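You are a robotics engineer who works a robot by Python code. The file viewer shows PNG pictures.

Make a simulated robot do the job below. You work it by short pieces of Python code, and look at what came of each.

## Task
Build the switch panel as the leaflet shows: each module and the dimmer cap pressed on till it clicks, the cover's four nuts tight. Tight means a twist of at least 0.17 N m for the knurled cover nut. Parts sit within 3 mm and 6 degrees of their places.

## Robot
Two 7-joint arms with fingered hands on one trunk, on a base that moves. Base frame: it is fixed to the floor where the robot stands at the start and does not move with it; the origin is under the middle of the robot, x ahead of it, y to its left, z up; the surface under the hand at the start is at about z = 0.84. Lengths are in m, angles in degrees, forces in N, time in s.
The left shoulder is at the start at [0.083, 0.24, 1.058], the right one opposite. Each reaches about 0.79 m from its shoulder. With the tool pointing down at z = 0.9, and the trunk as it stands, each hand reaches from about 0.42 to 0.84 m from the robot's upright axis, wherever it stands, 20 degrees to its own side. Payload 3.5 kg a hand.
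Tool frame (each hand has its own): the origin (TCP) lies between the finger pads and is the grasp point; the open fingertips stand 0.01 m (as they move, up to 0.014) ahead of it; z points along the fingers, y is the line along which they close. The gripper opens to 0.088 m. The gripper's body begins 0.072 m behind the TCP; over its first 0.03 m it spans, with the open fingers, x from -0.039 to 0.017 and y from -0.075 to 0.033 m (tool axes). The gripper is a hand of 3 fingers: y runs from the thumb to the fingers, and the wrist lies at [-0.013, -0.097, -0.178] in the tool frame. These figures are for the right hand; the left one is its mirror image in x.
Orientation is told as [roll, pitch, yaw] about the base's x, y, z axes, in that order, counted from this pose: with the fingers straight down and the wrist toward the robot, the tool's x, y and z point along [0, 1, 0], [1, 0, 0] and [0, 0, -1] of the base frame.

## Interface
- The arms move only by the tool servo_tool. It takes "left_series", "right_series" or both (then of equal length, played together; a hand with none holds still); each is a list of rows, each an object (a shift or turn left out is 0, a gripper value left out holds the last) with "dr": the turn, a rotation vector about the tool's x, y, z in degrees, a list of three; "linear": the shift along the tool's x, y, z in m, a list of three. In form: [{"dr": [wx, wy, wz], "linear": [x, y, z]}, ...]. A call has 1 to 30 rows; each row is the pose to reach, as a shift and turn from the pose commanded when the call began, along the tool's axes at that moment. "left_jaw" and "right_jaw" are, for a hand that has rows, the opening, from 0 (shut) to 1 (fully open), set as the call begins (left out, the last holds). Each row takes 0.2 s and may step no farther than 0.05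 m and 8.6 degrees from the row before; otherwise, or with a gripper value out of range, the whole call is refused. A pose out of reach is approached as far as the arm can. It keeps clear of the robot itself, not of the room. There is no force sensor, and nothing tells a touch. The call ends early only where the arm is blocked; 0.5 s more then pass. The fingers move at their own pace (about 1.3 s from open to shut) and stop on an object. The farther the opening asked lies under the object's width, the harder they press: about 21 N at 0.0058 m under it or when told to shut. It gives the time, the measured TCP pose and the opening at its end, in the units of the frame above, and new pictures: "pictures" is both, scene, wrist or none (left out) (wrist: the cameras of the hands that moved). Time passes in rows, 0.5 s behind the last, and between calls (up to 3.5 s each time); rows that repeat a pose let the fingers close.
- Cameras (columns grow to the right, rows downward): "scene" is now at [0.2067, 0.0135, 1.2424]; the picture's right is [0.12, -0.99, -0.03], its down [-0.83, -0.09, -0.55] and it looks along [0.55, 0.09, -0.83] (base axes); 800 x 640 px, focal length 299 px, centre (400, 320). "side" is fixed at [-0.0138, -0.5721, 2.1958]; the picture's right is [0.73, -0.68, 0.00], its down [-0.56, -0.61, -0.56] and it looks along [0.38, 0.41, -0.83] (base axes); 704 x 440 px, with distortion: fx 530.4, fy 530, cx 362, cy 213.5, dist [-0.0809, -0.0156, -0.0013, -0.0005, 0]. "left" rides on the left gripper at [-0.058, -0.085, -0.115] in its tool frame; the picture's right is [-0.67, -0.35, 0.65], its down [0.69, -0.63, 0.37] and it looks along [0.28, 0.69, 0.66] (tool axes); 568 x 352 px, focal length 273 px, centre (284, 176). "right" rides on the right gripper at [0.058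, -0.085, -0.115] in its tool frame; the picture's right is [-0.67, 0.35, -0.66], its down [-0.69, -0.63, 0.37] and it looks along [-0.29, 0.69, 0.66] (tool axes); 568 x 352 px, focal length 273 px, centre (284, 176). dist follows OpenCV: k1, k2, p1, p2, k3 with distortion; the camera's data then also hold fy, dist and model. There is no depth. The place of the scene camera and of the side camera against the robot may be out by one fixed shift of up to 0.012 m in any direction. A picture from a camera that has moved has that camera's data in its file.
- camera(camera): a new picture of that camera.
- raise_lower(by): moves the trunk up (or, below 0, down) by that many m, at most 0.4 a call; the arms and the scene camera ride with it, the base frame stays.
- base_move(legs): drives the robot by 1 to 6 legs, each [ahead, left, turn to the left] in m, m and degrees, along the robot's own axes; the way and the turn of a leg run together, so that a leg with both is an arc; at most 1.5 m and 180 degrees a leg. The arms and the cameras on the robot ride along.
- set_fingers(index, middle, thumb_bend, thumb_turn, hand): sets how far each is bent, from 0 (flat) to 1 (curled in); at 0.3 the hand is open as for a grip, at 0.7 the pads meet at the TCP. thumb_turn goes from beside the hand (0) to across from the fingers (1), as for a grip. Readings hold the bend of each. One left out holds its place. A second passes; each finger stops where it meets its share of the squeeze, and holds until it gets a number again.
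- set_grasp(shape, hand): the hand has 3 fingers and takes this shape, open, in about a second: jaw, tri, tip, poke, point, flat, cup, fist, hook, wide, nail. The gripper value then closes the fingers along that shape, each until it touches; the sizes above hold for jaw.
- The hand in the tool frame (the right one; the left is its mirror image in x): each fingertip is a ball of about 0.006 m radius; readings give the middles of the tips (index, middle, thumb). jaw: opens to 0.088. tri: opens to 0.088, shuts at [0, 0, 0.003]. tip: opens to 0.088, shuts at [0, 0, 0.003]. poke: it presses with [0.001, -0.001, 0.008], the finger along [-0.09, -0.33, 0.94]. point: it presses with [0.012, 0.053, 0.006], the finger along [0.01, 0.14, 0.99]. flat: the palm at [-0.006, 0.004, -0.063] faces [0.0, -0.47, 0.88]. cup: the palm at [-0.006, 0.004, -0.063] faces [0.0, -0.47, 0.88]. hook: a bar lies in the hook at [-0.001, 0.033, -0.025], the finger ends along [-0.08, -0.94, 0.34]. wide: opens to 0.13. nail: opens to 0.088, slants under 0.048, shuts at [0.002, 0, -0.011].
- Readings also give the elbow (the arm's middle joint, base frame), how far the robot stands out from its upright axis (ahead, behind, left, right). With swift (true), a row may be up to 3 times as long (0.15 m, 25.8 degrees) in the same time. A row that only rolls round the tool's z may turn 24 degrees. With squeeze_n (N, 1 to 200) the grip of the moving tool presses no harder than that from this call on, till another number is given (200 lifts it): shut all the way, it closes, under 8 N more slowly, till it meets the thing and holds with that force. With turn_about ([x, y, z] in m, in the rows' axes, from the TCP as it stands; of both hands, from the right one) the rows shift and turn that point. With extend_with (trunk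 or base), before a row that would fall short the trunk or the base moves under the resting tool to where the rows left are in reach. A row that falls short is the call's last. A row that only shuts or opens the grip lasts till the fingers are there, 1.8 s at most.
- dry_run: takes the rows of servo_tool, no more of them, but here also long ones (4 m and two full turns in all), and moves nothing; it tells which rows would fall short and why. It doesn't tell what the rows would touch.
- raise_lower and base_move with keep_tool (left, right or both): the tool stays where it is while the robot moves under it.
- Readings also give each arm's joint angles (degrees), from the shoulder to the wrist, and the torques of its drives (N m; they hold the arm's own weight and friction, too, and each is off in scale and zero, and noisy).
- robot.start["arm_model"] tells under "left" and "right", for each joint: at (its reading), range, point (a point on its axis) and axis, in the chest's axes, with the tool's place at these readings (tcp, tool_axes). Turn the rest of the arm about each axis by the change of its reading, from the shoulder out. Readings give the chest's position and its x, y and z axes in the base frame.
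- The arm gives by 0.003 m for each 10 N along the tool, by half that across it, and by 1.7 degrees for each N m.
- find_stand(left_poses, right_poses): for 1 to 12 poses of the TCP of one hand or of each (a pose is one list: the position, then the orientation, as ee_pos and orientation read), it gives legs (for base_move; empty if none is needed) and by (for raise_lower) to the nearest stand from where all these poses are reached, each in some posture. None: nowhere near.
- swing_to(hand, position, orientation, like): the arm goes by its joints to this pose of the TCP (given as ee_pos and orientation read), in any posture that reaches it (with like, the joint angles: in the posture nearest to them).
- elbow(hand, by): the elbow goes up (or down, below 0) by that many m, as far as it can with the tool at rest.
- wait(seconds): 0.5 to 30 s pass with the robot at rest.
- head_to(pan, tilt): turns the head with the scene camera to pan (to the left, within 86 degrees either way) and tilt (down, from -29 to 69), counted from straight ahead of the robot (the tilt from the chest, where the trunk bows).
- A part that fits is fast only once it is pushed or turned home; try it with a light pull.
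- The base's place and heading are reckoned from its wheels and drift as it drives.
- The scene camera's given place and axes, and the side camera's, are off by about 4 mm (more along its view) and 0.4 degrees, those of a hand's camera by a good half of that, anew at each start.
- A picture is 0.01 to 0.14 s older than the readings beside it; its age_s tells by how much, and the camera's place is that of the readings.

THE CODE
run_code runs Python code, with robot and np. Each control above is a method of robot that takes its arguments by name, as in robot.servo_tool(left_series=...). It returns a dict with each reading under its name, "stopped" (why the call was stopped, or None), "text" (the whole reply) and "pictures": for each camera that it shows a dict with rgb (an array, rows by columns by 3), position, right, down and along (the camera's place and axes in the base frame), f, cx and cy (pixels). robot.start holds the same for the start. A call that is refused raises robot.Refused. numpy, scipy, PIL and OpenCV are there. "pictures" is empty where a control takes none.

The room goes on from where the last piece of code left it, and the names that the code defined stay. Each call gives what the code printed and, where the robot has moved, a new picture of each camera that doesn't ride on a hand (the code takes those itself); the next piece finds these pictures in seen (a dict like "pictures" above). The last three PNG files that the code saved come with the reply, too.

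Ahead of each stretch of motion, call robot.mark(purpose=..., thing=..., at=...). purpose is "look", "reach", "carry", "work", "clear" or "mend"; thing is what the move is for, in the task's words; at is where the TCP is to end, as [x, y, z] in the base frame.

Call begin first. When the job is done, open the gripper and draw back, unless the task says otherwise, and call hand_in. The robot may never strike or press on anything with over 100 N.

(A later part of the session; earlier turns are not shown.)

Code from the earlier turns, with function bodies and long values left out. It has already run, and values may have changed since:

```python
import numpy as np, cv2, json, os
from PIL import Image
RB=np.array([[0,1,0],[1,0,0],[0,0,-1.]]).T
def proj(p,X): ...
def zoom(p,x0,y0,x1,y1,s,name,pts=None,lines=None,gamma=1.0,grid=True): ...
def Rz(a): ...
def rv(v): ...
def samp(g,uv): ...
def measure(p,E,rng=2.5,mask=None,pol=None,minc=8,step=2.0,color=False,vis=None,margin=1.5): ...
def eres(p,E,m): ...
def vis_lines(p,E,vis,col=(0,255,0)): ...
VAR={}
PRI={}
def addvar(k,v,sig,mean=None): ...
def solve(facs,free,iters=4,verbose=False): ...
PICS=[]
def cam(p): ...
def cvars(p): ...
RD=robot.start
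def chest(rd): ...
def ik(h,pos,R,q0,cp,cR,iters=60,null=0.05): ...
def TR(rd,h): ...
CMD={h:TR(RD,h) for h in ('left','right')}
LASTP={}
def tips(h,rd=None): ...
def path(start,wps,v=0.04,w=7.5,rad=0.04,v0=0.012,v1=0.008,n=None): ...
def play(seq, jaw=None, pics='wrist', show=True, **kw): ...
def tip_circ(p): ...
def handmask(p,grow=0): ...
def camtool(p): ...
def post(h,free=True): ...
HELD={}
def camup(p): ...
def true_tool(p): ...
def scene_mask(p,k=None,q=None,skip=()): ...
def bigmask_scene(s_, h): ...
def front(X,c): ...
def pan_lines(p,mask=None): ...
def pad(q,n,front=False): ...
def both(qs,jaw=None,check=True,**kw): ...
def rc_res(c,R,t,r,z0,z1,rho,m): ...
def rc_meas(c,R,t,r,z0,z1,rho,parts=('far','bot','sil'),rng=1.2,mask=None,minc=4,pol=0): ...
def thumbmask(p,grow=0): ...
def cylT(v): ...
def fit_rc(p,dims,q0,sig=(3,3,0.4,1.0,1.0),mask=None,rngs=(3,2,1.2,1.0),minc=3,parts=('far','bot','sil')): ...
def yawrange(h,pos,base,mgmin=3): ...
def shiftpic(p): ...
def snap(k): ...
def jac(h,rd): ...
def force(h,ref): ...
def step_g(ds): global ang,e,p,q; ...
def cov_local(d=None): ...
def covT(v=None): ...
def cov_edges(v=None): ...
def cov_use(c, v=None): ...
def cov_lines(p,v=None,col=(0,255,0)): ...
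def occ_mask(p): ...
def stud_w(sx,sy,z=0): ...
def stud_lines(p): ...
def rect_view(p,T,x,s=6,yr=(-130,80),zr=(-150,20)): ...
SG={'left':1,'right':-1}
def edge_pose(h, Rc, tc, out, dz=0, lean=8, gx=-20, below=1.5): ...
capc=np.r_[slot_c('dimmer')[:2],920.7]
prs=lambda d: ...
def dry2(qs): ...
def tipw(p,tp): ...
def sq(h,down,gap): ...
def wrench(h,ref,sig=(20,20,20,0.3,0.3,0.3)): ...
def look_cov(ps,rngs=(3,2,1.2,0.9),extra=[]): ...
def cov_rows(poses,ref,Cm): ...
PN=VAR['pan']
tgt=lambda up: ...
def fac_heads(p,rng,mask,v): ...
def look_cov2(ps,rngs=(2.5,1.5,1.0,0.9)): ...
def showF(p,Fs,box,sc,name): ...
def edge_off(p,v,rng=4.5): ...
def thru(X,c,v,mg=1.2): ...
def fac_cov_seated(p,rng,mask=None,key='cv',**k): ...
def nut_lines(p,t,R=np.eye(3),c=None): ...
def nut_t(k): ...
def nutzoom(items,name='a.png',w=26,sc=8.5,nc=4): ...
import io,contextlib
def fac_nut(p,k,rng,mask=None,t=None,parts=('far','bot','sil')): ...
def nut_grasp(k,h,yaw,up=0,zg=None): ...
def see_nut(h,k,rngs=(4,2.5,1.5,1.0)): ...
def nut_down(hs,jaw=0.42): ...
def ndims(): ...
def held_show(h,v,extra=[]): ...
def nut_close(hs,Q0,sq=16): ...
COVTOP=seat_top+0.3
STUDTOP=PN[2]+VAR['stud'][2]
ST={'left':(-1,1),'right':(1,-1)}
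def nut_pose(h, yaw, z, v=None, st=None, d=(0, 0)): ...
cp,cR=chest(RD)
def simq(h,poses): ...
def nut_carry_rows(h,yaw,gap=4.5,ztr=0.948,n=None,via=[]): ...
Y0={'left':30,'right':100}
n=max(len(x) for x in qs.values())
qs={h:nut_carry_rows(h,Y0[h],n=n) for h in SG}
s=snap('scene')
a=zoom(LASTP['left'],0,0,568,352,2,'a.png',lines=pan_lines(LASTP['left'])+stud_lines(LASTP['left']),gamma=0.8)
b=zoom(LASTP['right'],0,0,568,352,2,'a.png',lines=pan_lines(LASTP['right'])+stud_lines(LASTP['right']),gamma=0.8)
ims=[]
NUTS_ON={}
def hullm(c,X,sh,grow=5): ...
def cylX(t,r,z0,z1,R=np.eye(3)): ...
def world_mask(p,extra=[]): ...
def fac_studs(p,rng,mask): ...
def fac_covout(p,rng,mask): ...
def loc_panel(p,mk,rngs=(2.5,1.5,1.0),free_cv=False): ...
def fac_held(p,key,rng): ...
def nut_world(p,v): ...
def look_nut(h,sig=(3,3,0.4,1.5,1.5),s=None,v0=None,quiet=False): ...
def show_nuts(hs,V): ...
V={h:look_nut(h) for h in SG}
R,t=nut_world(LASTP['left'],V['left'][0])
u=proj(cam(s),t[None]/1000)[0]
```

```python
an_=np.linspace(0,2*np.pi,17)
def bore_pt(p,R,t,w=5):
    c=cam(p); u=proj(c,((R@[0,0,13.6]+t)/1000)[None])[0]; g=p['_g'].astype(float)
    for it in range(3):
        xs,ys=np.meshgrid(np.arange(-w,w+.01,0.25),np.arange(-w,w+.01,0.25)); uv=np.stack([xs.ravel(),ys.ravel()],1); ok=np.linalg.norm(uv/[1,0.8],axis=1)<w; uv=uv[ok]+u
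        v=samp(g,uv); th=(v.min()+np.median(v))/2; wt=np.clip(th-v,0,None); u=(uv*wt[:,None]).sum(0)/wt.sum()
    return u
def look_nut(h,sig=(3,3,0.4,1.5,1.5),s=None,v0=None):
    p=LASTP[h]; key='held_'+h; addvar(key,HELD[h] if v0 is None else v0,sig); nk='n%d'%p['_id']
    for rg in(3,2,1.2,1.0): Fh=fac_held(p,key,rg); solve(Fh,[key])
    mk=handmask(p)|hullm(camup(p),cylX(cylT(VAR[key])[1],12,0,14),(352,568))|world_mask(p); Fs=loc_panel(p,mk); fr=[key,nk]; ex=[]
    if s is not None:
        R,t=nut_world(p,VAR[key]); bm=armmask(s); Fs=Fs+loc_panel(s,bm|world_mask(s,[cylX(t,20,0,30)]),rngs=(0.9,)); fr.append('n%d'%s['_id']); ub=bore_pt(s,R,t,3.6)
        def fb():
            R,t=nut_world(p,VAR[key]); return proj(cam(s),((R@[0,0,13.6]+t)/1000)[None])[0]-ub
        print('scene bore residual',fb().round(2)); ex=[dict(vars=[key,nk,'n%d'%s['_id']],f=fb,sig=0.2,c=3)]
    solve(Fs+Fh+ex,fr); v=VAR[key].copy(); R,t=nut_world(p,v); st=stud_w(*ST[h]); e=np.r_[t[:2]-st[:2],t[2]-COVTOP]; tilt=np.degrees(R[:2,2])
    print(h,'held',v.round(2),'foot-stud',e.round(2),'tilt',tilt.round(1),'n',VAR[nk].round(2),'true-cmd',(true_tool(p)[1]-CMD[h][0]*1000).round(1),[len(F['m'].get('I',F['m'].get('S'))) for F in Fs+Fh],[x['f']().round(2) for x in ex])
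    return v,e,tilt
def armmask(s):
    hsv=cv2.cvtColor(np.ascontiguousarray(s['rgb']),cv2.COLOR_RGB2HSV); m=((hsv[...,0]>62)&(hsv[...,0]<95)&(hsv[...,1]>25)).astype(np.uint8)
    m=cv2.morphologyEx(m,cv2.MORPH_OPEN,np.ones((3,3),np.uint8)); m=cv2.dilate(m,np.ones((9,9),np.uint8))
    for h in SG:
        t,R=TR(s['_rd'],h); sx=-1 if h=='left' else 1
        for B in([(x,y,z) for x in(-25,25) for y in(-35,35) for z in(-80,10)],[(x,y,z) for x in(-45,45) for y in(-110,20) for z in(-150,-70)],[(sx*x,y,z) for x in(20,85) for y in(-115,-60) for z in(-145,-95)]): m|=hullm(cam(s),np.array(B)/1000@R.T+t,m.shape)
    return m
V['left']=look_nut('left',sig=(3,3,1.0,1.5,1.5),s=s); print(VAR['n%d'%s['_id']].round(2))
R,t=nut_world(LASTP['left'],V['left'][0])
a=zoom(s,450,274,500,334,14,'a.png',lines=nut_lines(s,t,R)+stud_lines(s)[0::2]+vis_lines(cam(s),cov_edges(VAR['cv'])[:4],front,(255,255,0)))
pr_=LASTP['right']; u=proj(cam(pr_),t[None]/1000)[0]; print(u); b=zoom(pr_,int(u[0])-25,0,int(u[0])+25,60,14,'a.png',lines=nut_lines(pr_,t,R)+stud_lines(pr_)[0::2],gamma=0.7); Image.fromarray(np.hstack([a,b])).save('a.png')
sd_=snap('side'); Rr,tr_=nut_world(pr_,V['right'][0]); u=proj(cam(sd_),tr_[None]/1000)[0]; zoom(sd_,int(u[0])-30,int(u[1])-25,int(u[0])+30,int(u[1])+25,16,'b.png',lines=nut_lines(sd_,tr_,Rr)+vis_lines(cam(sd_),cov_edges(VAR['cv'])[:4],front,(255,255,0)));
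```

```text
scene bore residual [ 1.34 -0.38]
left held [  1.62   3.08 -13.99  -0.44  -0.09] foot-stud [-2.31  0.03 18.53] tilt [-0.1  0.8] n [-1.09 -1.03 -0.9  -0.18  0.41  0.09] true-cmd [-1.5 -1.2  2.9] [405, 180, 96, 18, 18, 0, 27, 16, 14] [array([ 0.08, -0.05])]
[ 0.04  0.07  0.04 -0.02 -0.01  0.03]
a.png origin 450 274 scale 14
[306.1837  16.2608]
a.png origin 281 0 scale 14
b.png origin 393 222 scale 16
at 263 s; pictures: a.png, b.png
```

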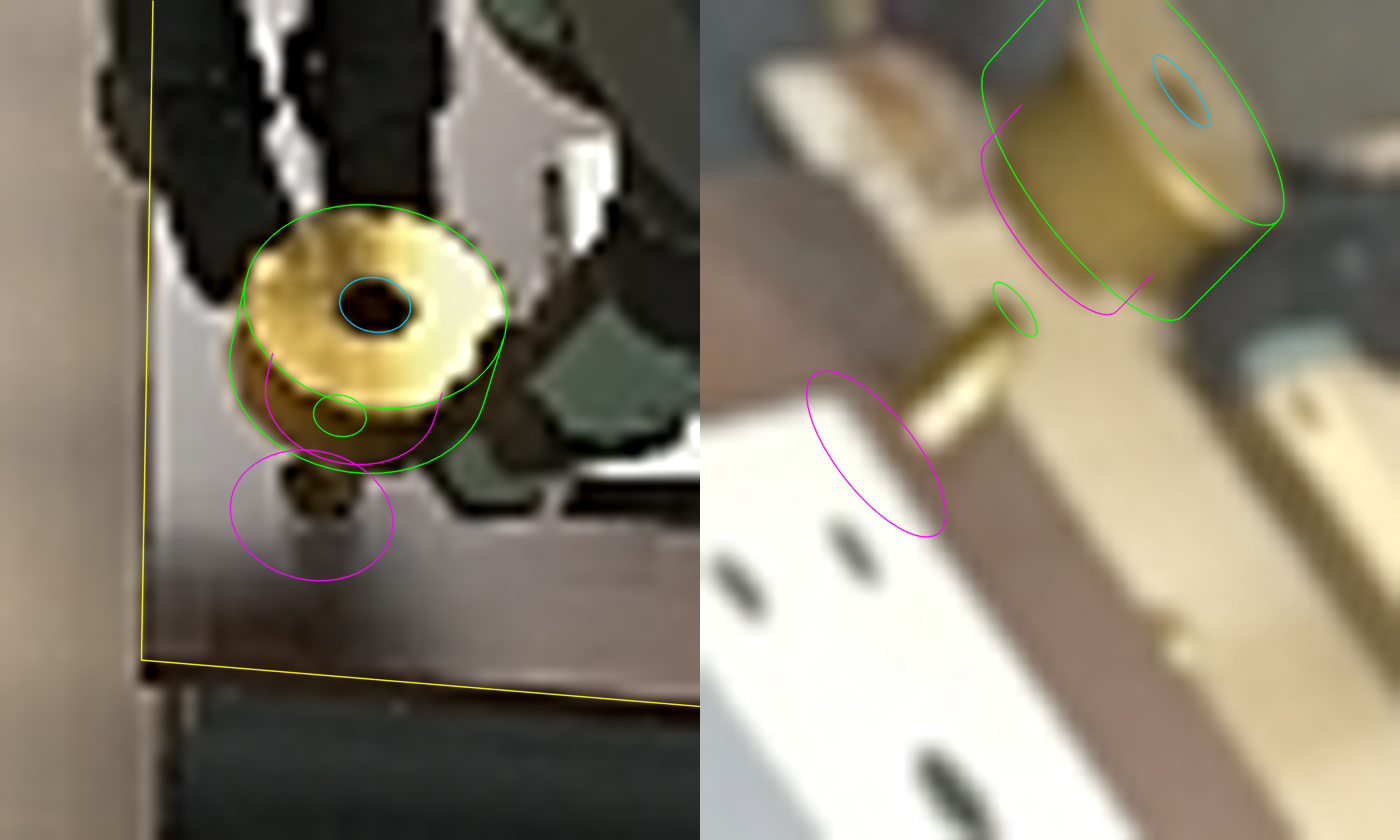

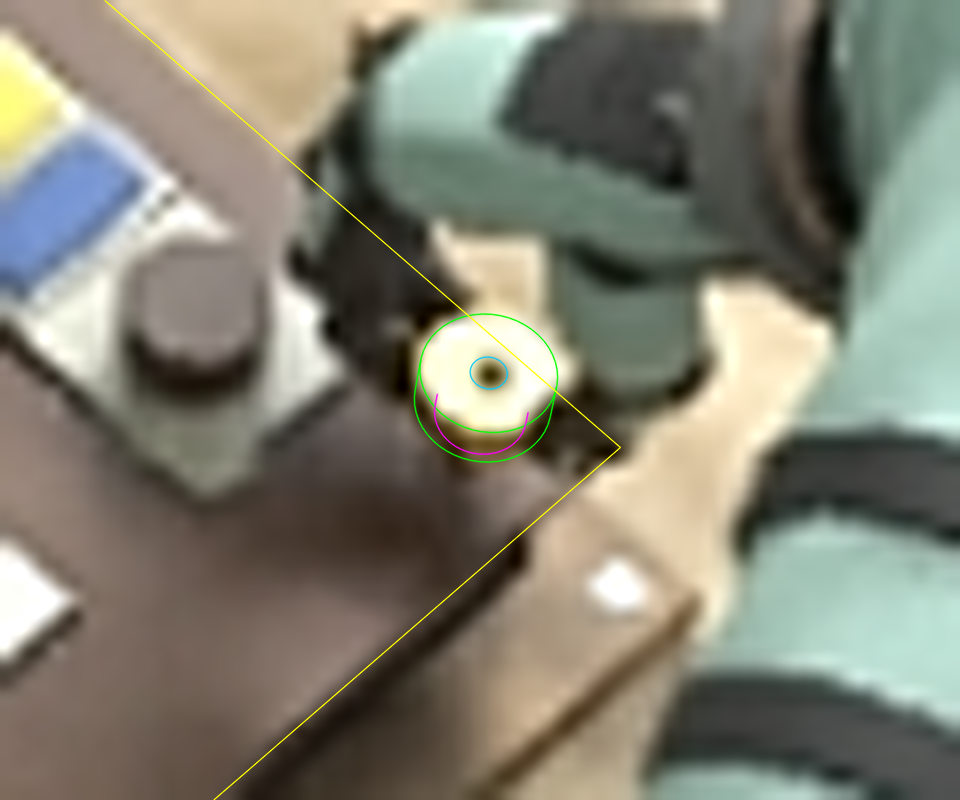

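```python
V['left']=(np.array([1.3,2.9,-13.5,-0.3,-0.1]),np.array([-2.5,-0.35,19.0]),np.array([0,0.6]))
for h in SG: HELD[h]=V[h][0]
AX={}
def set_axis(h,gain=0.6):
    # commanded pose for the nut's foot on the stud's axis, as a function of height over the cover and of the turn
    v,e,tl=V[h]; c,Rc_=CMD[h]; Ru=Rc_@RB.T; tm=v[:3]; foot=c*1000+Ru@tm-e; R2=rv([gain*tl[1],-gain*tl[0],0])@Ru
    AX[h]=(foot,R2,tm.copy())
def ax(h,z,turn=0):
    foot,R2,tm=AX[h]; R=Rz(-turn)@R2; return (foot+[0,0,z]-R@tm)/1000,R@RB
for h in SG: set_axis(h)
TAU={h:np.array(RD[h+'_joint torques']) for h in SG}
robot.mark(purpose='carry',thing='cover nut',at=list(ax('right',8)[0]))
play({'left':[ax('left',z) for z in(17,14.5,12.5,10.5,9)],'right':[ax('right',z) for z in(15.5,14,12.5,10.5,9)]})
def chk(hs,sig=(1.5,1.5,0.5,1.5,1.5)):
    for h in hs:
        post(h,False); V[h]=look_nut(h,sig=sig); print('   wrench',wrench(h,TAU[h]).round(2),tips(h).round(1).tolist())
    with contextlib.redirect_stdout(io.StringIO()): show_nuts(hs,V)
chk(SG)
```

```text
t264.8 left [496.8  93.1 919.9] [ 0.3 -0.1 29.8] err [ 0.6 -0.6  2.2] [-0.1  0.1 -0.2] w 16.6 q [ 134   24  -99  106  121 -105  170]
t264.8 right [ 609.2 -136.7  918.5] [-0.4 -0.1 99.8] err [ 0.7 -0.8 -0.9] [ 0.1 -0.1 -0.2] w 16.7 q [  76   67  -45   76  154 -110  -37]
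left held [  1.31   3.09 -13.45  -0.01  -0.15] foot-stud [0.84 0.69 8.33] tilt [ 0.3 -0. ] n [-0.09 -0.72 -0.24 -0.28  0.4   0.17] true-cmd [-0.6 -0.8  2.2] [443, 174, 116, 17, 16, 13] []
   wrench [ 0.15 -0.71 -0.23  0.28 -0.08  0.15] [[-5.3, 12.6, 3.2], [10.4, 15.0, 3.5], [0.1, -15.1, 2.0]]
right held [ -0.94  -0.48 -11.71   0.35  -0.23] foot-stud [-0.12 -0.68  8.86] tilt [ 0.1 -0.2] n [ 0.11 -0.54  0.1  -0.15 -0.19 -0.  ] true-cmd [ 0.9 -0.4 -0.7] [228, 16, 41, 9, 8, 17] []
   wrench [-0.09 -1.06  0.23 -0.12  0.05  0.03] [[5.0, 13.7, 3.2], [-9.4, 13.0, 3.1], [1.0, -16.4, 2.0]]
at 265 s; pictures: scene, side, b.png
```

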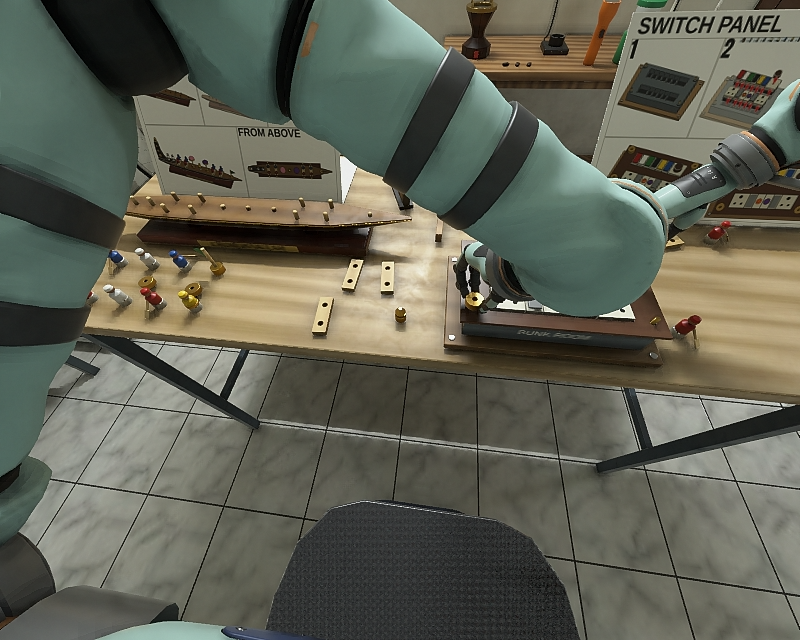

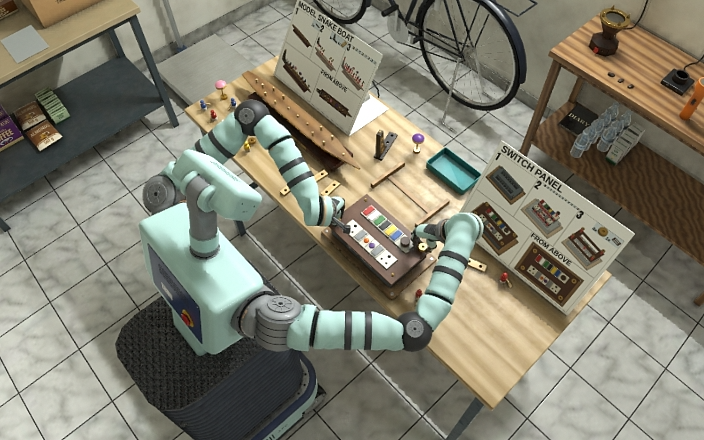

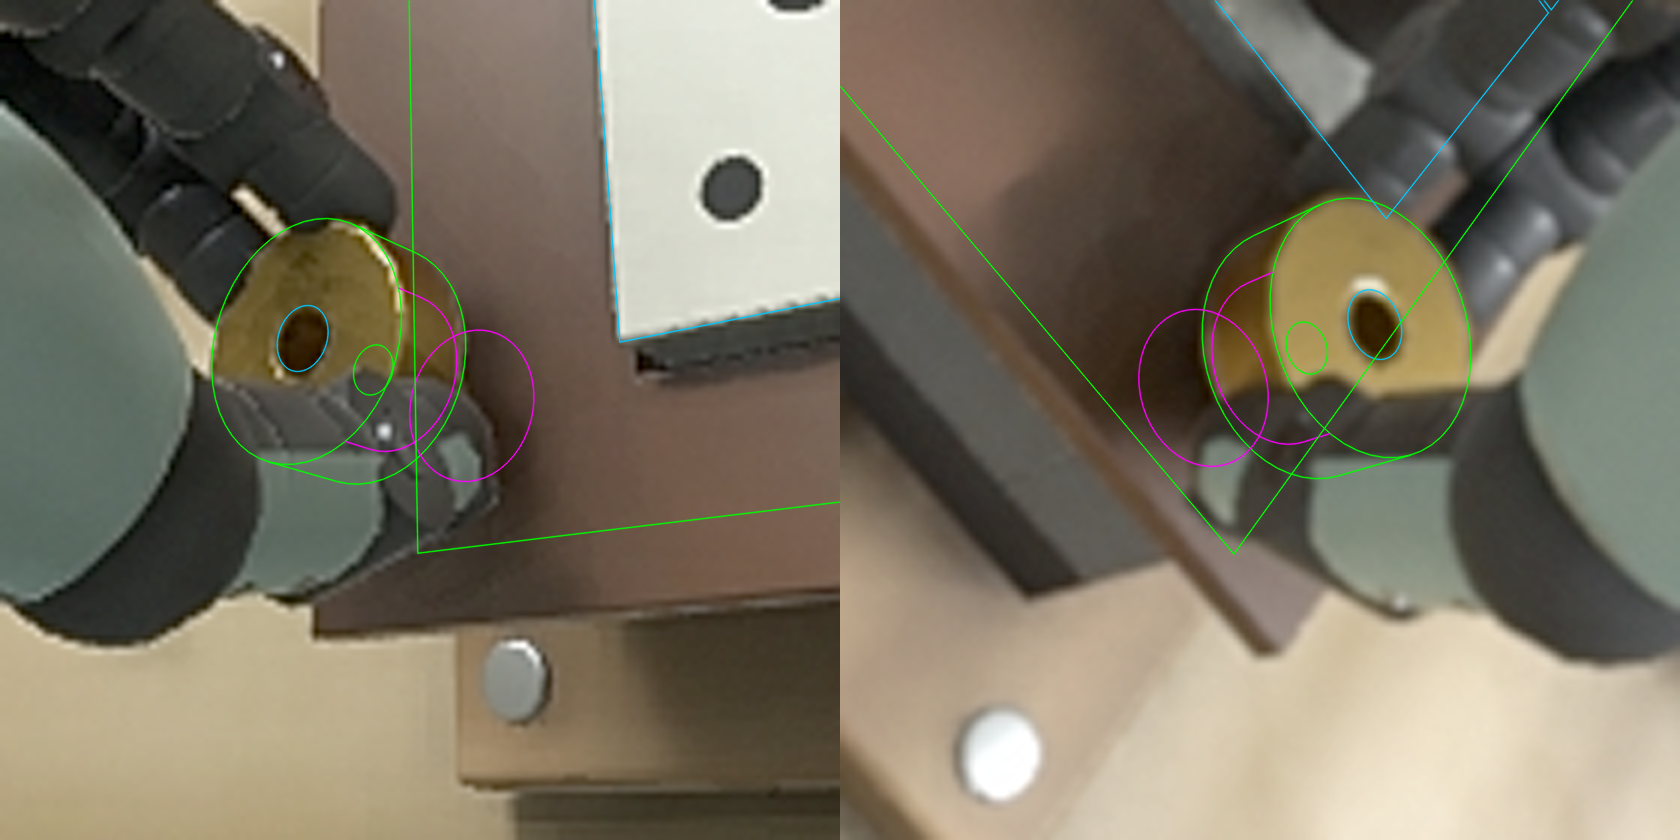

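```python
for h in SG: HELD[h]=V[h][0]
V['left']=(V['left'][0],V['left'][1]*[0.5,0.5,1],V['left'][2]); V['right']=(V['right'][0],V['right'][1]*[0.5,0.5,1],V['right'][2])
for h in SG: set_axis(h)
play({h:[ax(h,z) for z in(6.5,4.2,2.5)] for h in SG}); chk(SG)
```

```text
t265.9 left [494.7  92.3 915.4] [ 0.2 -0.2 29.8] err [-1.1 -1.1  3.5] [-0.1  0.1 -0.2] w 18.5 q [ 134   24  -99  106  120 -105  170]
t265.9 right [ 607.9 -135.5  915.5] [-0.6 -0.1 99.7] err [-0.6  0.1  2.4] [ 0.2 -0.3 -0.3] w 16.8 q [  76   67  -45   76  153 -109  -38]
left held [  2.05   3.05 -13.35   0.1    0.03] foot-stud [0.58 0.86 4.77] tilt [ 0.2 -0.1] n [-0.76 -1.06  0.37 -0.16  0.29  0.1 ] true-cmd [-1.1 -0.6  4.4] [440, 173, 108, 17, 14, 8] []
   wrench [-2.07 -0.06 -4.19  0.29 -0.05  0.21] [[-5.3, 12.6, 3.2], [9.0, 14.9, 2.1], [0.0, -13.2, 1.7]]
right held [ -0.39  -0.8  -11.51   0.78  -0.31] foot-stud [-0.37  0.84  5.  ] tilt [ 0.3 -0.2] n [-0.07 -1.01 -0.22 -0.14 -0.22 -0.02] true-cmd [0.3 0.2 1.6] [228, 16, 34, 9, 8, 16] []
   wrench [ 1.57  0.47 -6.85 -0.14  0.27  0.17] [[5.1, 12.5, 2.4], [-9.4, 13.0, 3.1], [1.0, -16.4, 2.0]]
at 266 s; pictures: scene, side, b.png
```

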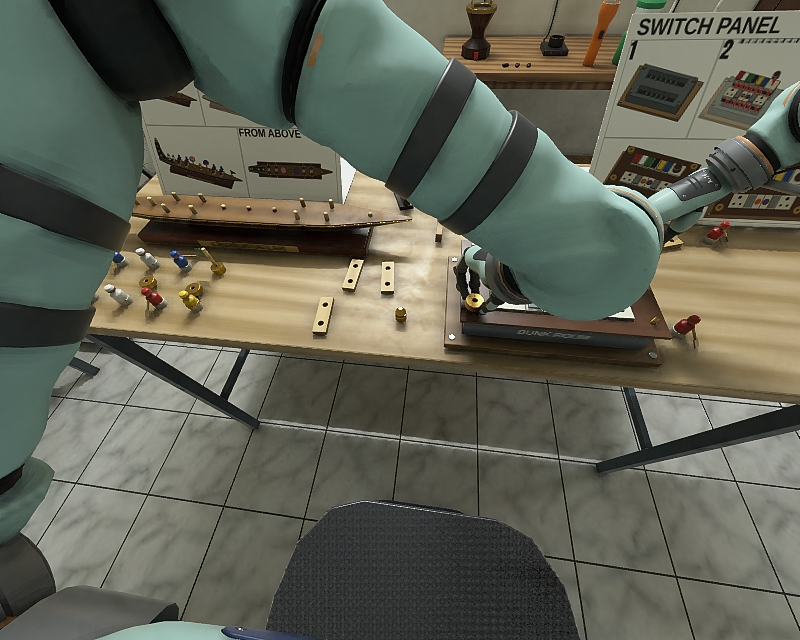

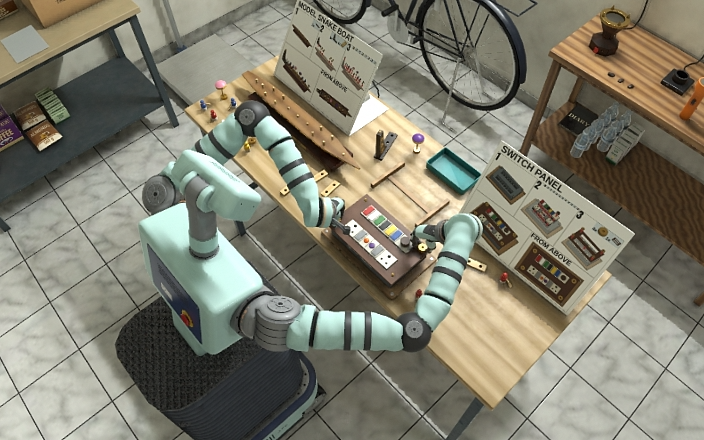

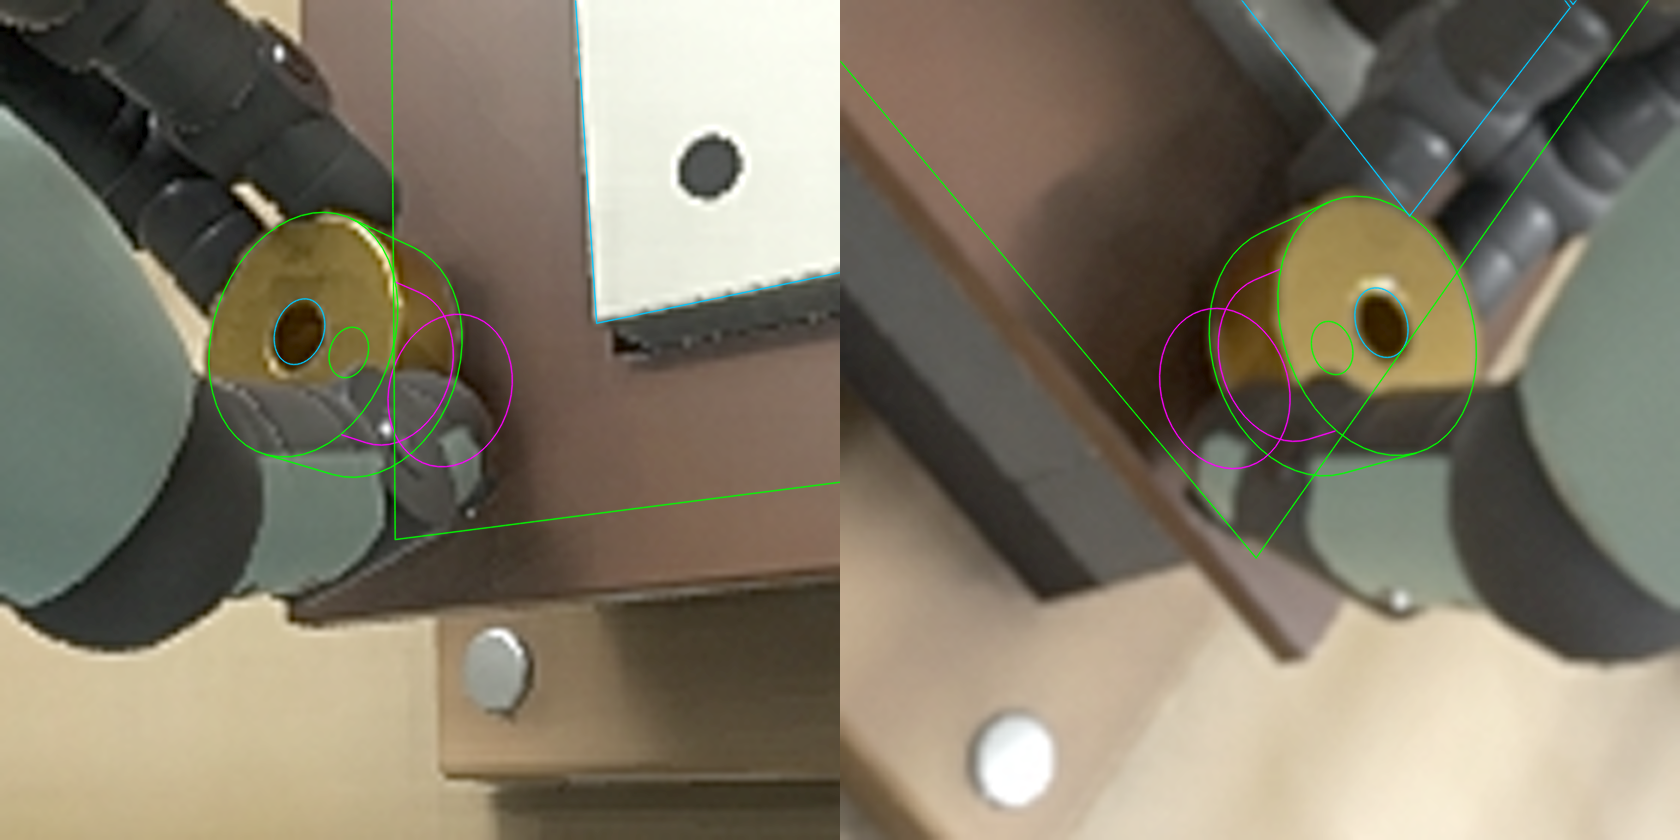

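```python
def prof(total,vmax=15.0,acc=6.0):
    n=int(np.ceil(total/vmax))
    while True:
        v=np.minimum(vmax,np.minimum(acc*np.arange(1,n+1),acc*np.arange(n,0,-1)))
        if v.sum()>=total: return np.cumsum(v)*total/v.sum()
        n+=1
def fast(qs,jaw=None,**kw):
    n=max(len(x) for x in qs.values()); qs={h:pad(x,n) for h,x in qs.items()}; t=dry2(qs)
    if not t.startswith('every row'): raise RuntimeError(t)
    try: return play(qs,jaw,**kw)
    except robot.Refused as ex:
        print('refused:',str(ex)[:150]); return play(qs,jaw,swift=True,**kw)
for h in SG:
    HELD[h]=V[h][0]; foot,R2,tm=AX[h]; AX[h]=(foot,R2,0.5*(tm+HELD[h][:3]))
th=prof(180,14); print(th.round(0))
robot.mark(purpose='work',thing='cover nut',at=list(ax('right',2.5,180)[0]))
fast({h:[ax(h,2.8-0.8*a/180,a) for a in th] for h in SG}); chk(SG,sig=(2.5,2.5,0.6,1.5,1.5))
for h in SG: print(h,RD[h+'_joint torques'],jac(h,RD)[5].round(2))
```

```text
[  6.  17.  30.  44.  57.  70.  83.  97. 110. 123. 136. 150. 163. 174. 180.]
t269.3 left [493.7 101.1 915.9] [   0.3   -0.4 -150.1] err [-1.7  0.7  4.6] [-0.1  0.  -0.1] w 18.1 q [  98   31  -66   80  158 -108  -44]
t269.3 right [ 610.5 -136.6  914.1] [ -0.1   0.  -80.1] err [0.5 0.4 1.6] [-0.1 -0.2 -0.1] w 16.6 q [ 126   59 -116   98  125 -110  173]
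left held [  3.47   4.02 -13.13  -0.5   -0.03] foot-stud [-1.37  0.16  3.95] tilt [0.5 0. ] n [ 0.79 -0.38 -0.35 -0.05  0.01 -0.09] true-cmd [-1.3  0.7  3.8] [82, 9, 40, 16, 14] []
   wrench [-0.42 -4.3   0.88  0.56 -0.84 -0.16] [[-4.4, 14.4, 3.2], [8.8, 15.6, 3.4], [0.2, -13.4, 2.7]]
right held [  0.99  -0.44 -11.39   1.13  -0.08] foot-stud [-0.08 -1.47  3.26] tilt [-1.2 -0.1] n [ 0.03 -0.34  1.92  0.02 -0.06  0.12] true-cmd [0.3 0.1 0.3] [70, 0, 84, 13, 11] []
   wrench [ 7.94  3.91 -6.42 -1.68  1.36 -0.83] [[5.1, 12.5, 2.4], [-8.9, 14.0, 3.3], [1.2, -14.9, 0.7]]
left [12.8, 4.18, 3.72, -1.68, -1.05, -0.23, -0.09] [-0.29  0.95  0.04 -0.99 -0.11  0.76  0.8 ]
right [9.96, 0.97, 2.62, -1.36, 0.47, -0.32, -0.07] [ 0.29 -0.89  0.45  0.81 -0.43 -0.33 -0.8 ]
at 269 s; pictures: scene, side, b.png
```

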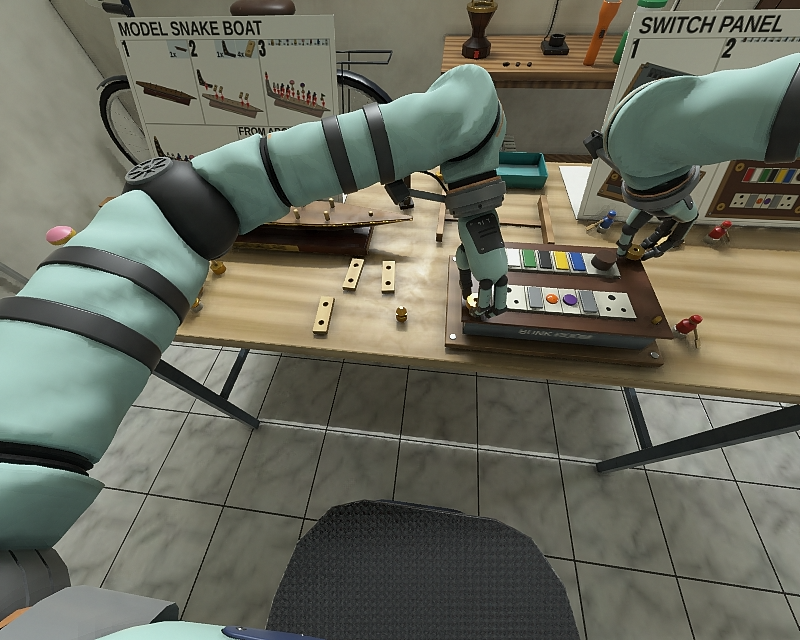

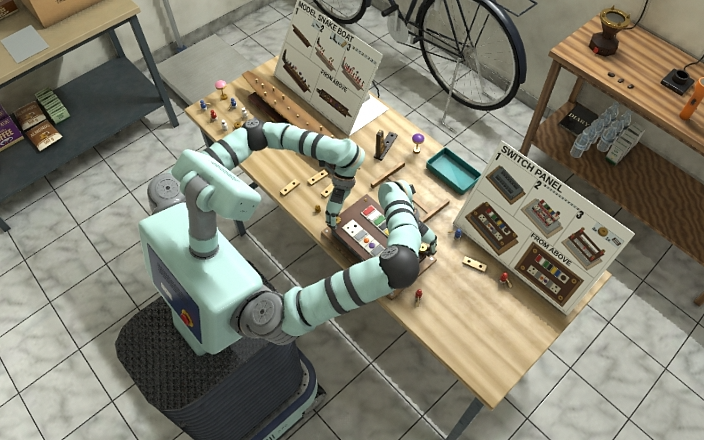

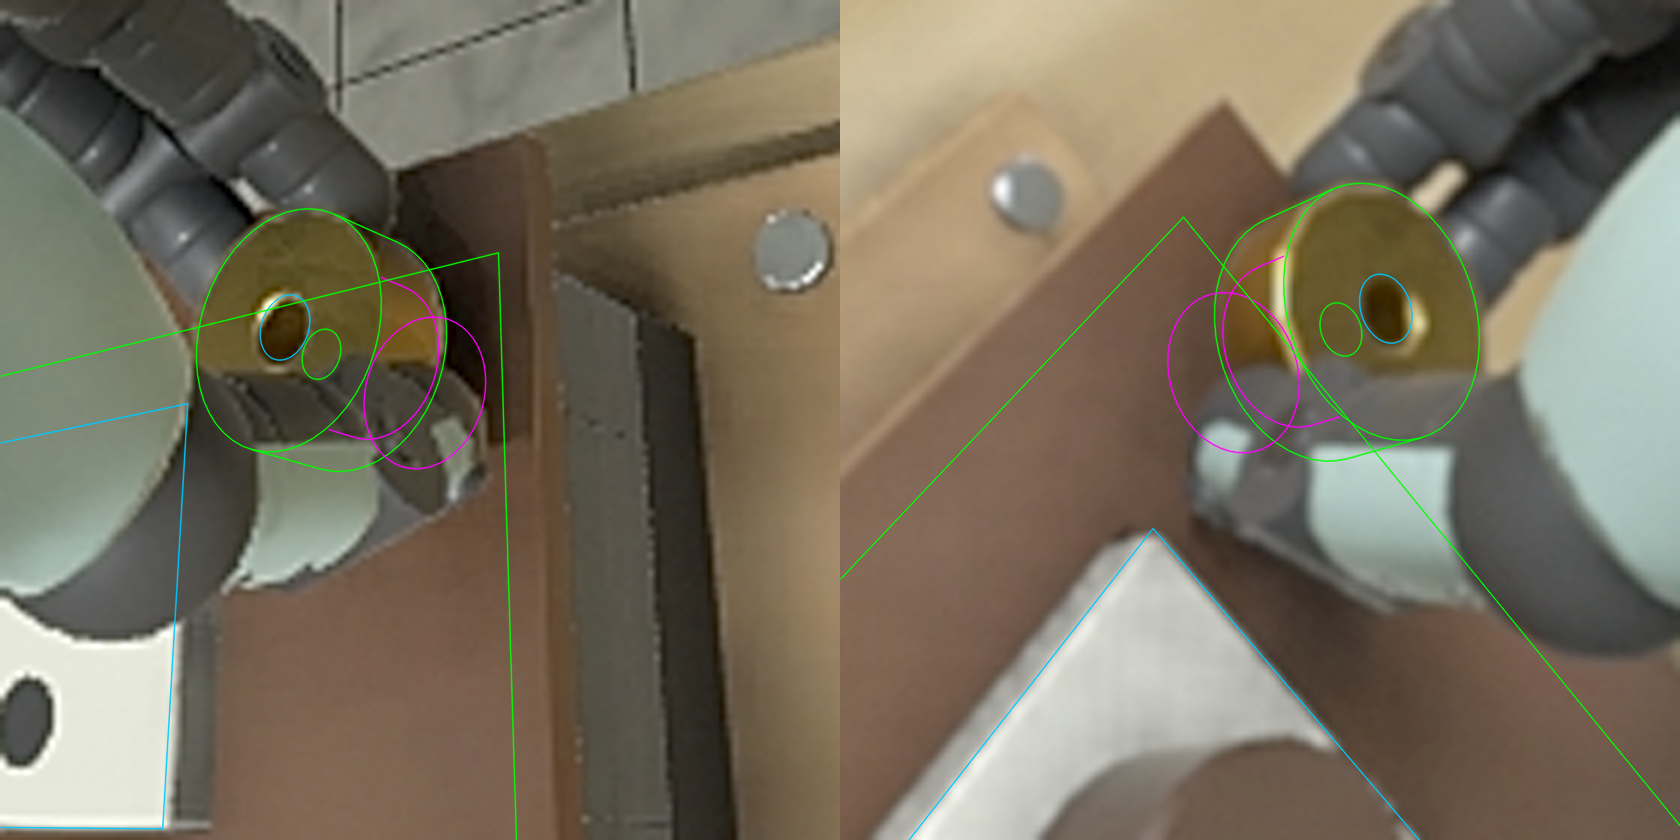

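```python
def nut_height(p,st,z0,loc=False):
    h=p['_cam']; t0=stud_w(*st); addvar('nz',[z0],[5]); T=lambda: np.r_[t0[:2],COVTOP+VAR['nz'][0]]
    mk=thumbmask(p)
    for u in proj(camtool(p),tips(h,p['_rd'])[:2]/1000): cv2.circle(mk,(int(round(u[0])),int(round(u[1]))),12,1,-1)
    if loc: loc_panel(p,handmask(p)|world_mask(p,[cylX(T(),13,0,15)]))
    B=np.stack([2.95*np.cos(an_),2.95*np.sin(an_),0*an_+VAR['nutd'][2]-0.35],1); BE=np.stack([B[:-1],B[1:]],1); addvar('nxy',[0,0],[1.0,1.0]); T2=lambda: T()+np.r_[VAR['nxy'],0]
    for rg in(3.5,2,1.2,1.0):
        m=rc_meas(cam(p),np.eye(3),T2(),*ndims(),rng=rg,mask=mk,minc=8); m2=measure(cam(p),(BE+T2())/1000,rg,thumbmask(p),pol=[-1]*16,minc=15,step=1.0,margin=0.1)
        d=(T()/1000-cam(p)['position'])[:2]; d/=np.linalg.norm(d)
        Fs=[dict(vars=['nz','nxy'],f=lambda: rc_res(cam(p),np.eye(3),T2(),*ndims(),m),sig=0.8,c=max(0.4,rg/3)),dict(vars=['nz','nxy'],f=lambda: eres(cam(p),(BE+T2())/1000,m2),sig=1.0,c=max(0.5,rg/3)),dict(vars=['nxy'],f=lambda: np.array([VAR['nxy']@d]),sig=0.01,c=100)]
        solve(Fs,['nz','nxy'])
    R,t=true_tool(p); return round(VAR['nz'][0],2),round(float(VAR['nxy']@[-d[1],d[0]]),2),(R.T@(T()-t)).round(1),T2()
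for h in SG:
    for p in [x for x in PICS if x['_cam']==h][-3:]:
        z0={264.8:8.5,265.9:5,269.3:3.5}[p['_rd']['t']]; print(h,p['_rd']['t'],nut_height(p,ST[h],z0)[:3])
s=snap('scene'); zoom(s,440,215,700,345,6,'a.png');
```

```text
left 264.8 (np.float64(9.53), -0.41, array([  0.2,   2.9, -12.3]))
left 265.9 (np.float64(6.1), -0.16, array([  1.1,   2.6, -12. ]))
left 269.3 (np.float64(4.42), -1.15, array([  2.4,   4.8, -12.7]))
right 264.8 (np.float64(8.1), -0.14, array([ -0.3,  -0.7, -12.5]))
right 265.9 (np.float64(5.75), 0.52, array([ -1.3,  -1. , -10.8]))
right 269.3 (np.float64(4.84), 0.2, array([-0.4, -0.1, -9.8]))
a.png origin 440 215 scale 6
at 269 s; pictures: a.png
```

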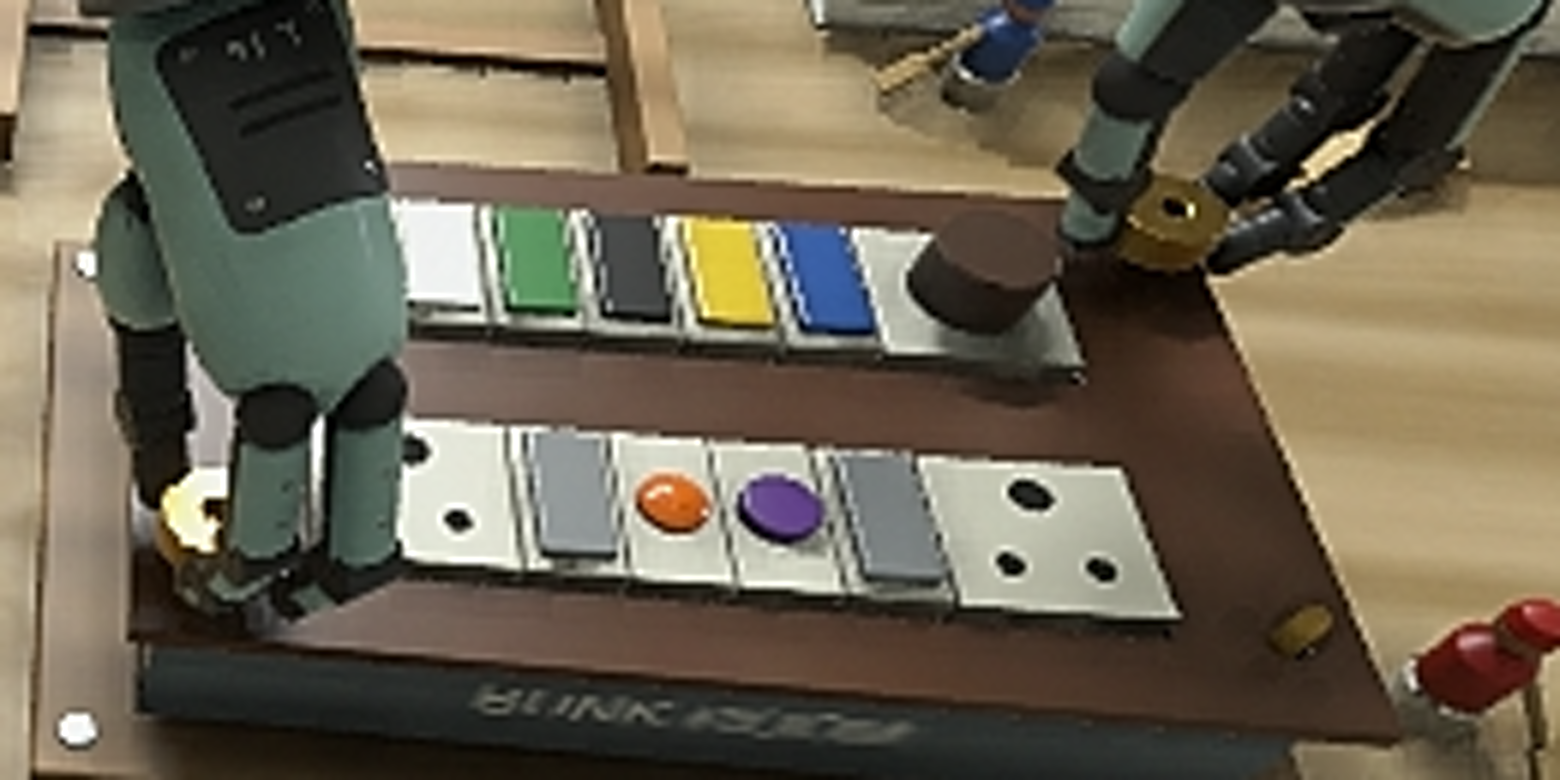

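```python
TM0={'left':np.array([0.8,0.9,-12.4]),'right':np.array([0.5,-0.8,-12.4])}; BS={'left':np.array([-0.8,-0.9,2.4]),'right':np.array([0.6,-0.2,-0.6])}
ZN={'left':4.5,'right':4.6}; SW={'left':180,'right':180}
def gp(h,yaw,zn):
    R=Rz(yaw); return (np.r_[stud_w(*ST[h])[:2],COVTOP+zn]-R@TM0[h]-BS[h])/1000,R@RB
def back_rows(h,lift=6):
    c=CMD[h]; y1=Y0[h]-SW[h]; th=prof(SW[h],19,8); L=[3.5+(lift-3.5)*min(1,i/2) for i in range(len(th))]; L[-2]=3.5; L[-1]=0.8
    g=gp(h,y1,ZN[h]+3)
    return [(np.r_[c[0][:2],(gp(h,y1,ZN[h])[0][2]+c[0][2])/2],c[1]),(np.r_[(c[0][:2]+g[0][:2])/2,g[0][2]-0.002],g[1])]+[gp(h,y1+a,ZN[h]+l) for a,l in zip(th,L)]+[gp(h,Y0[h],ZN[h])]
def see_on(h,adapt=True):
    p=post(h); z,side,tm,T=nut_height(p,ST[h],ZN[h],loc=True); b=true_tool(p)[1]-CMD[h][0]*1000
    print(h,'nut height',z,'side',side,'in hand',tm,'true-cmd',b.round(1))
    x0=238 if h=='left' else 190
    return z,b,zoom(p,x0,170,x0+140,310,6,'b.png',lines=nut_lines(p,T)+tip_circ(p),gamma=0.7)
def go_back(hs):
    robot.mark(purpose='work',thing='cover nut',at=list(gp(hs[-1],Y0[hs[-1]],ZN[hs[-1]])[0]))
    fast({h:back_rows(h) for h in hs},jaw={h:0.40 for h in hs}); o={h:see_on(h) for h in hs}
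    for h in hs: TAU[h]=np.array(RD[h+'_joint torques'])
    Image.fromarray(np.hstack([o[h][2] for h in hs])).save('b.png'); return o
o=go_back(['left','right'])
```

```text
refused: row 12 steps farther than a row can; nothing moved
t272.6 left [494.3  94.6 914.5] [ 0.1  0.2 30. ] err [-0.6 -0.7  1.9] [-0.   0.2 -0. ] w 34.9 q [ 136   24 -102  107  120 -102  169]
t272.6 right [ 609.6 -137.9  916.1] [-0.4 -0.1 99.8] err [ 0.7 -1.   0.4] [ 0.2 -0.4 -0.2] w 33.6 q [ 90  72 -71  76 161 -97 -51]
left nut height 5.77 side 0.19 in hand [  0.7   0.2 -11.1] true-cmd [-0.9 -0.2  2.4]
b.png origin 238 170 scale 6
right nut height 5.82 side -0.04 in hand [  1.    0.2 -11.3] true-cmd [ 1.6 -0.5 -0.5]
b.png origin 190 170 scale 6
at 273 s; pictures: scene, side, b.png
```

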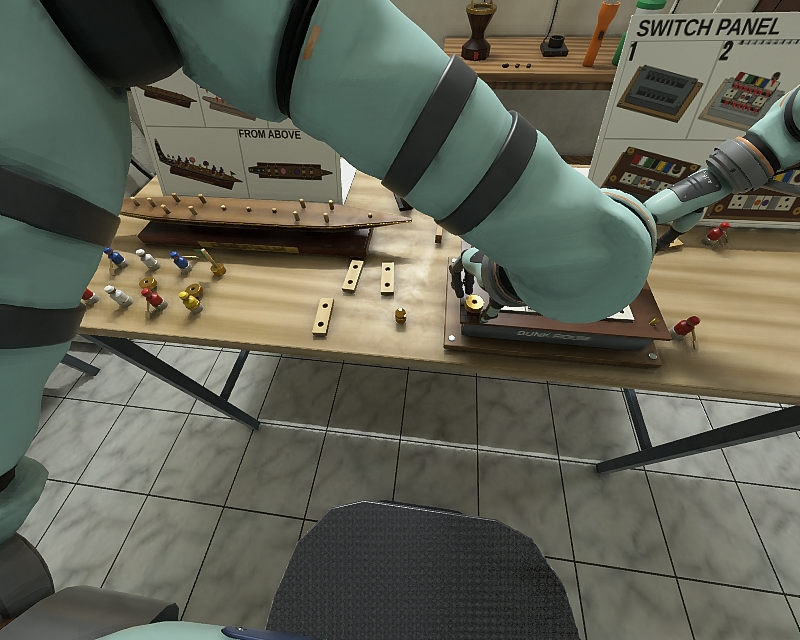

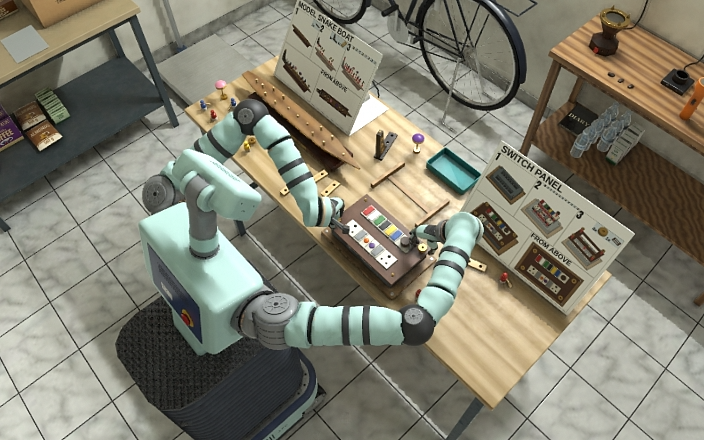

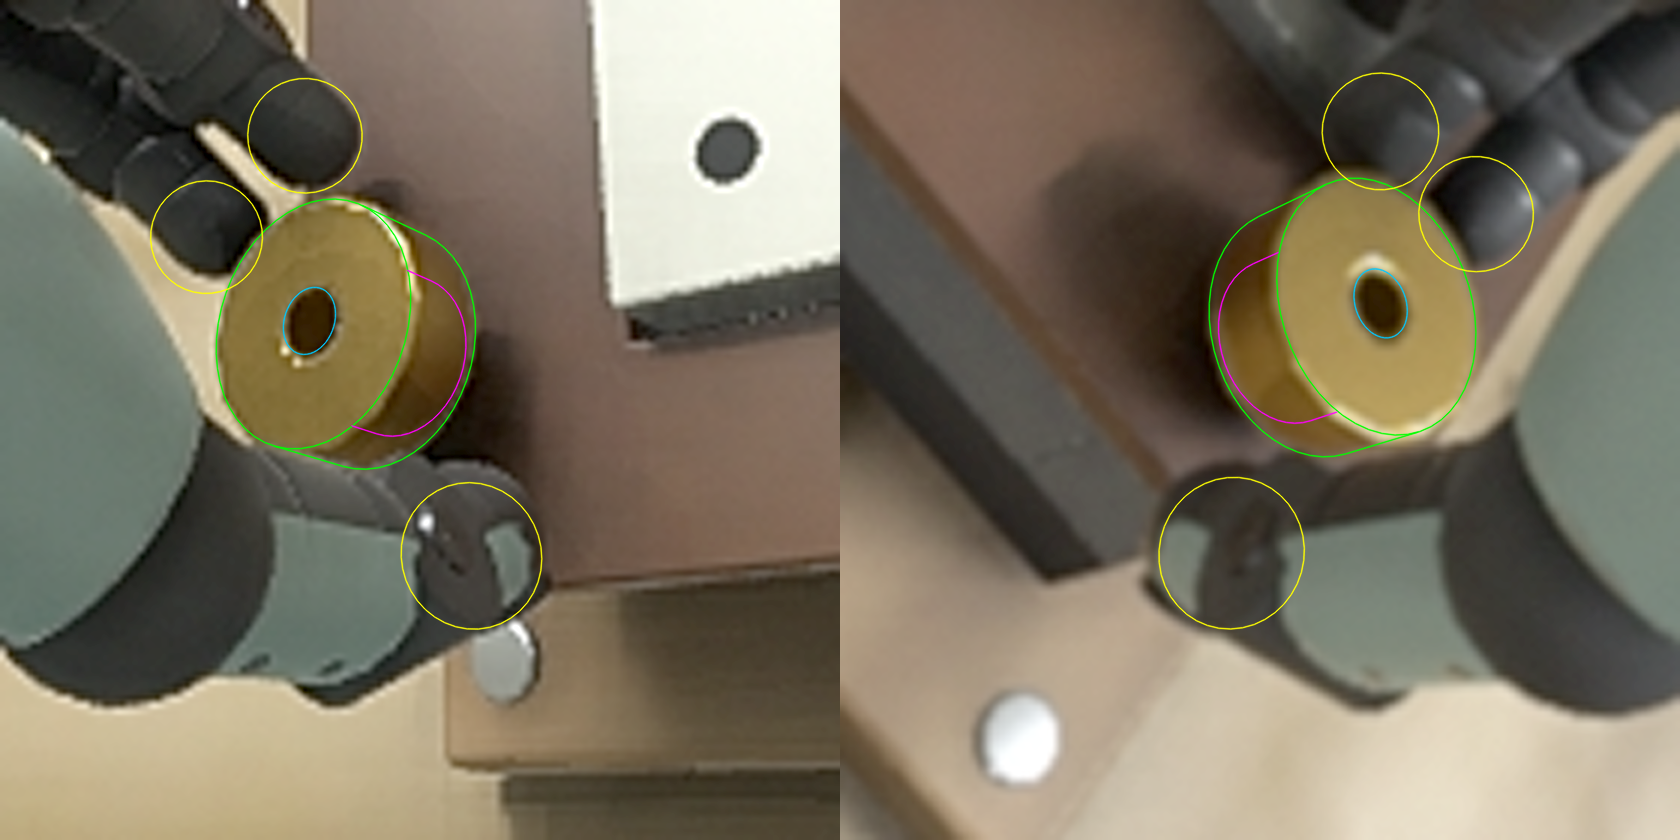

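```python
def stroke(hs,push=2.0,adv=0.8,sq=16,sw=None):
    qs={}
    for h in hs:
        c=CMD[h]; S=SW[h] if sw is None else sw; th=prof(S,15); z0=ZG_[h]
        qs[h]=[c]+[gp(h,Y0[h]-a,z0-push*min(1,(i+1)/2)-adv*a/180) for i,a in enumerate(th)]
    robot.mark(purpose='work',thing='cover nut',at=list(qs[hs[-1]][-1][0]))
    fast(qs,jaw={h:0.0 for h in hs},squeeze_n=sq); ims=[]
    for h in hs:
        p=post(h,False); z,side,tm,T=nut_height(p,ST[h],ZN[h]-1,loc=True); print(h,'end view: height',z,'side',side,'in hand',tm,'tips',tips(h).round(1).tolist(),'tau',RD[h+'_joint torques'])
        x0=238 if h=='left' else 190; ims.append(zoom(p,x0,170,x0+140,310,6,'a.png',lines=nut_lines(p,T),gamma=0.7))
    Image.fromarray(np.hstack(ims)).save('a.png')
ZG_={'left':4.5,'right':4.6}; ZN={'left':5.8,'right':5.8}; BS['right']=np.array([1.0,-0.4,-0.5])
stroke(['left','right'])
s=snap('scene'); zoom(s,440,215,700,345,6,'c.png');
```

```text
t277.0 left [494.3  98.8 913.8] [   0.3   -0.3 -150. ] err [-1.1  1.1  4. ] [-0.4  0.1  0. ] w 14.4 q [  99   30  -67   80  158 -106  -46]
t277.0 right [ 609.5 -134.1  913.4] [  0.2  -0.2 -80.3] err [-0.4  1.4  0.6] [-0.2 -0.2 -0.3] w 15.3 q [ 126   59 -116   98  124 -110  173]
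left end view: height 3.94 side -1.27 in hand [  1.4   2.3 -11.6] tips [[-5.7, 13.2, 3.5], [9.2, 14.8, 2.5], [-1.4, -14.3, 1.8]] tau [12.4, 2.92, 4.48, -0.8, -0.67, 0.17, -0.11]
a.png origin 238 170 scale 6
right end view: height 3.6 side 0.03 in hand [  1.3  -0.5 -10.6] tips [[6.2, 14.2, 4.5], [-10.4, 12.9, 3.0], [1.4, -13.8, 2.3]] tau [10.95, 0.55, 3.58, -1.33, 0.42, 0.08, 0.0]
a.png origin 190 170 scale 6
c.png origin 440 215 scale 6
at 277 s; pictures: scene, side, a.png, c.png
```

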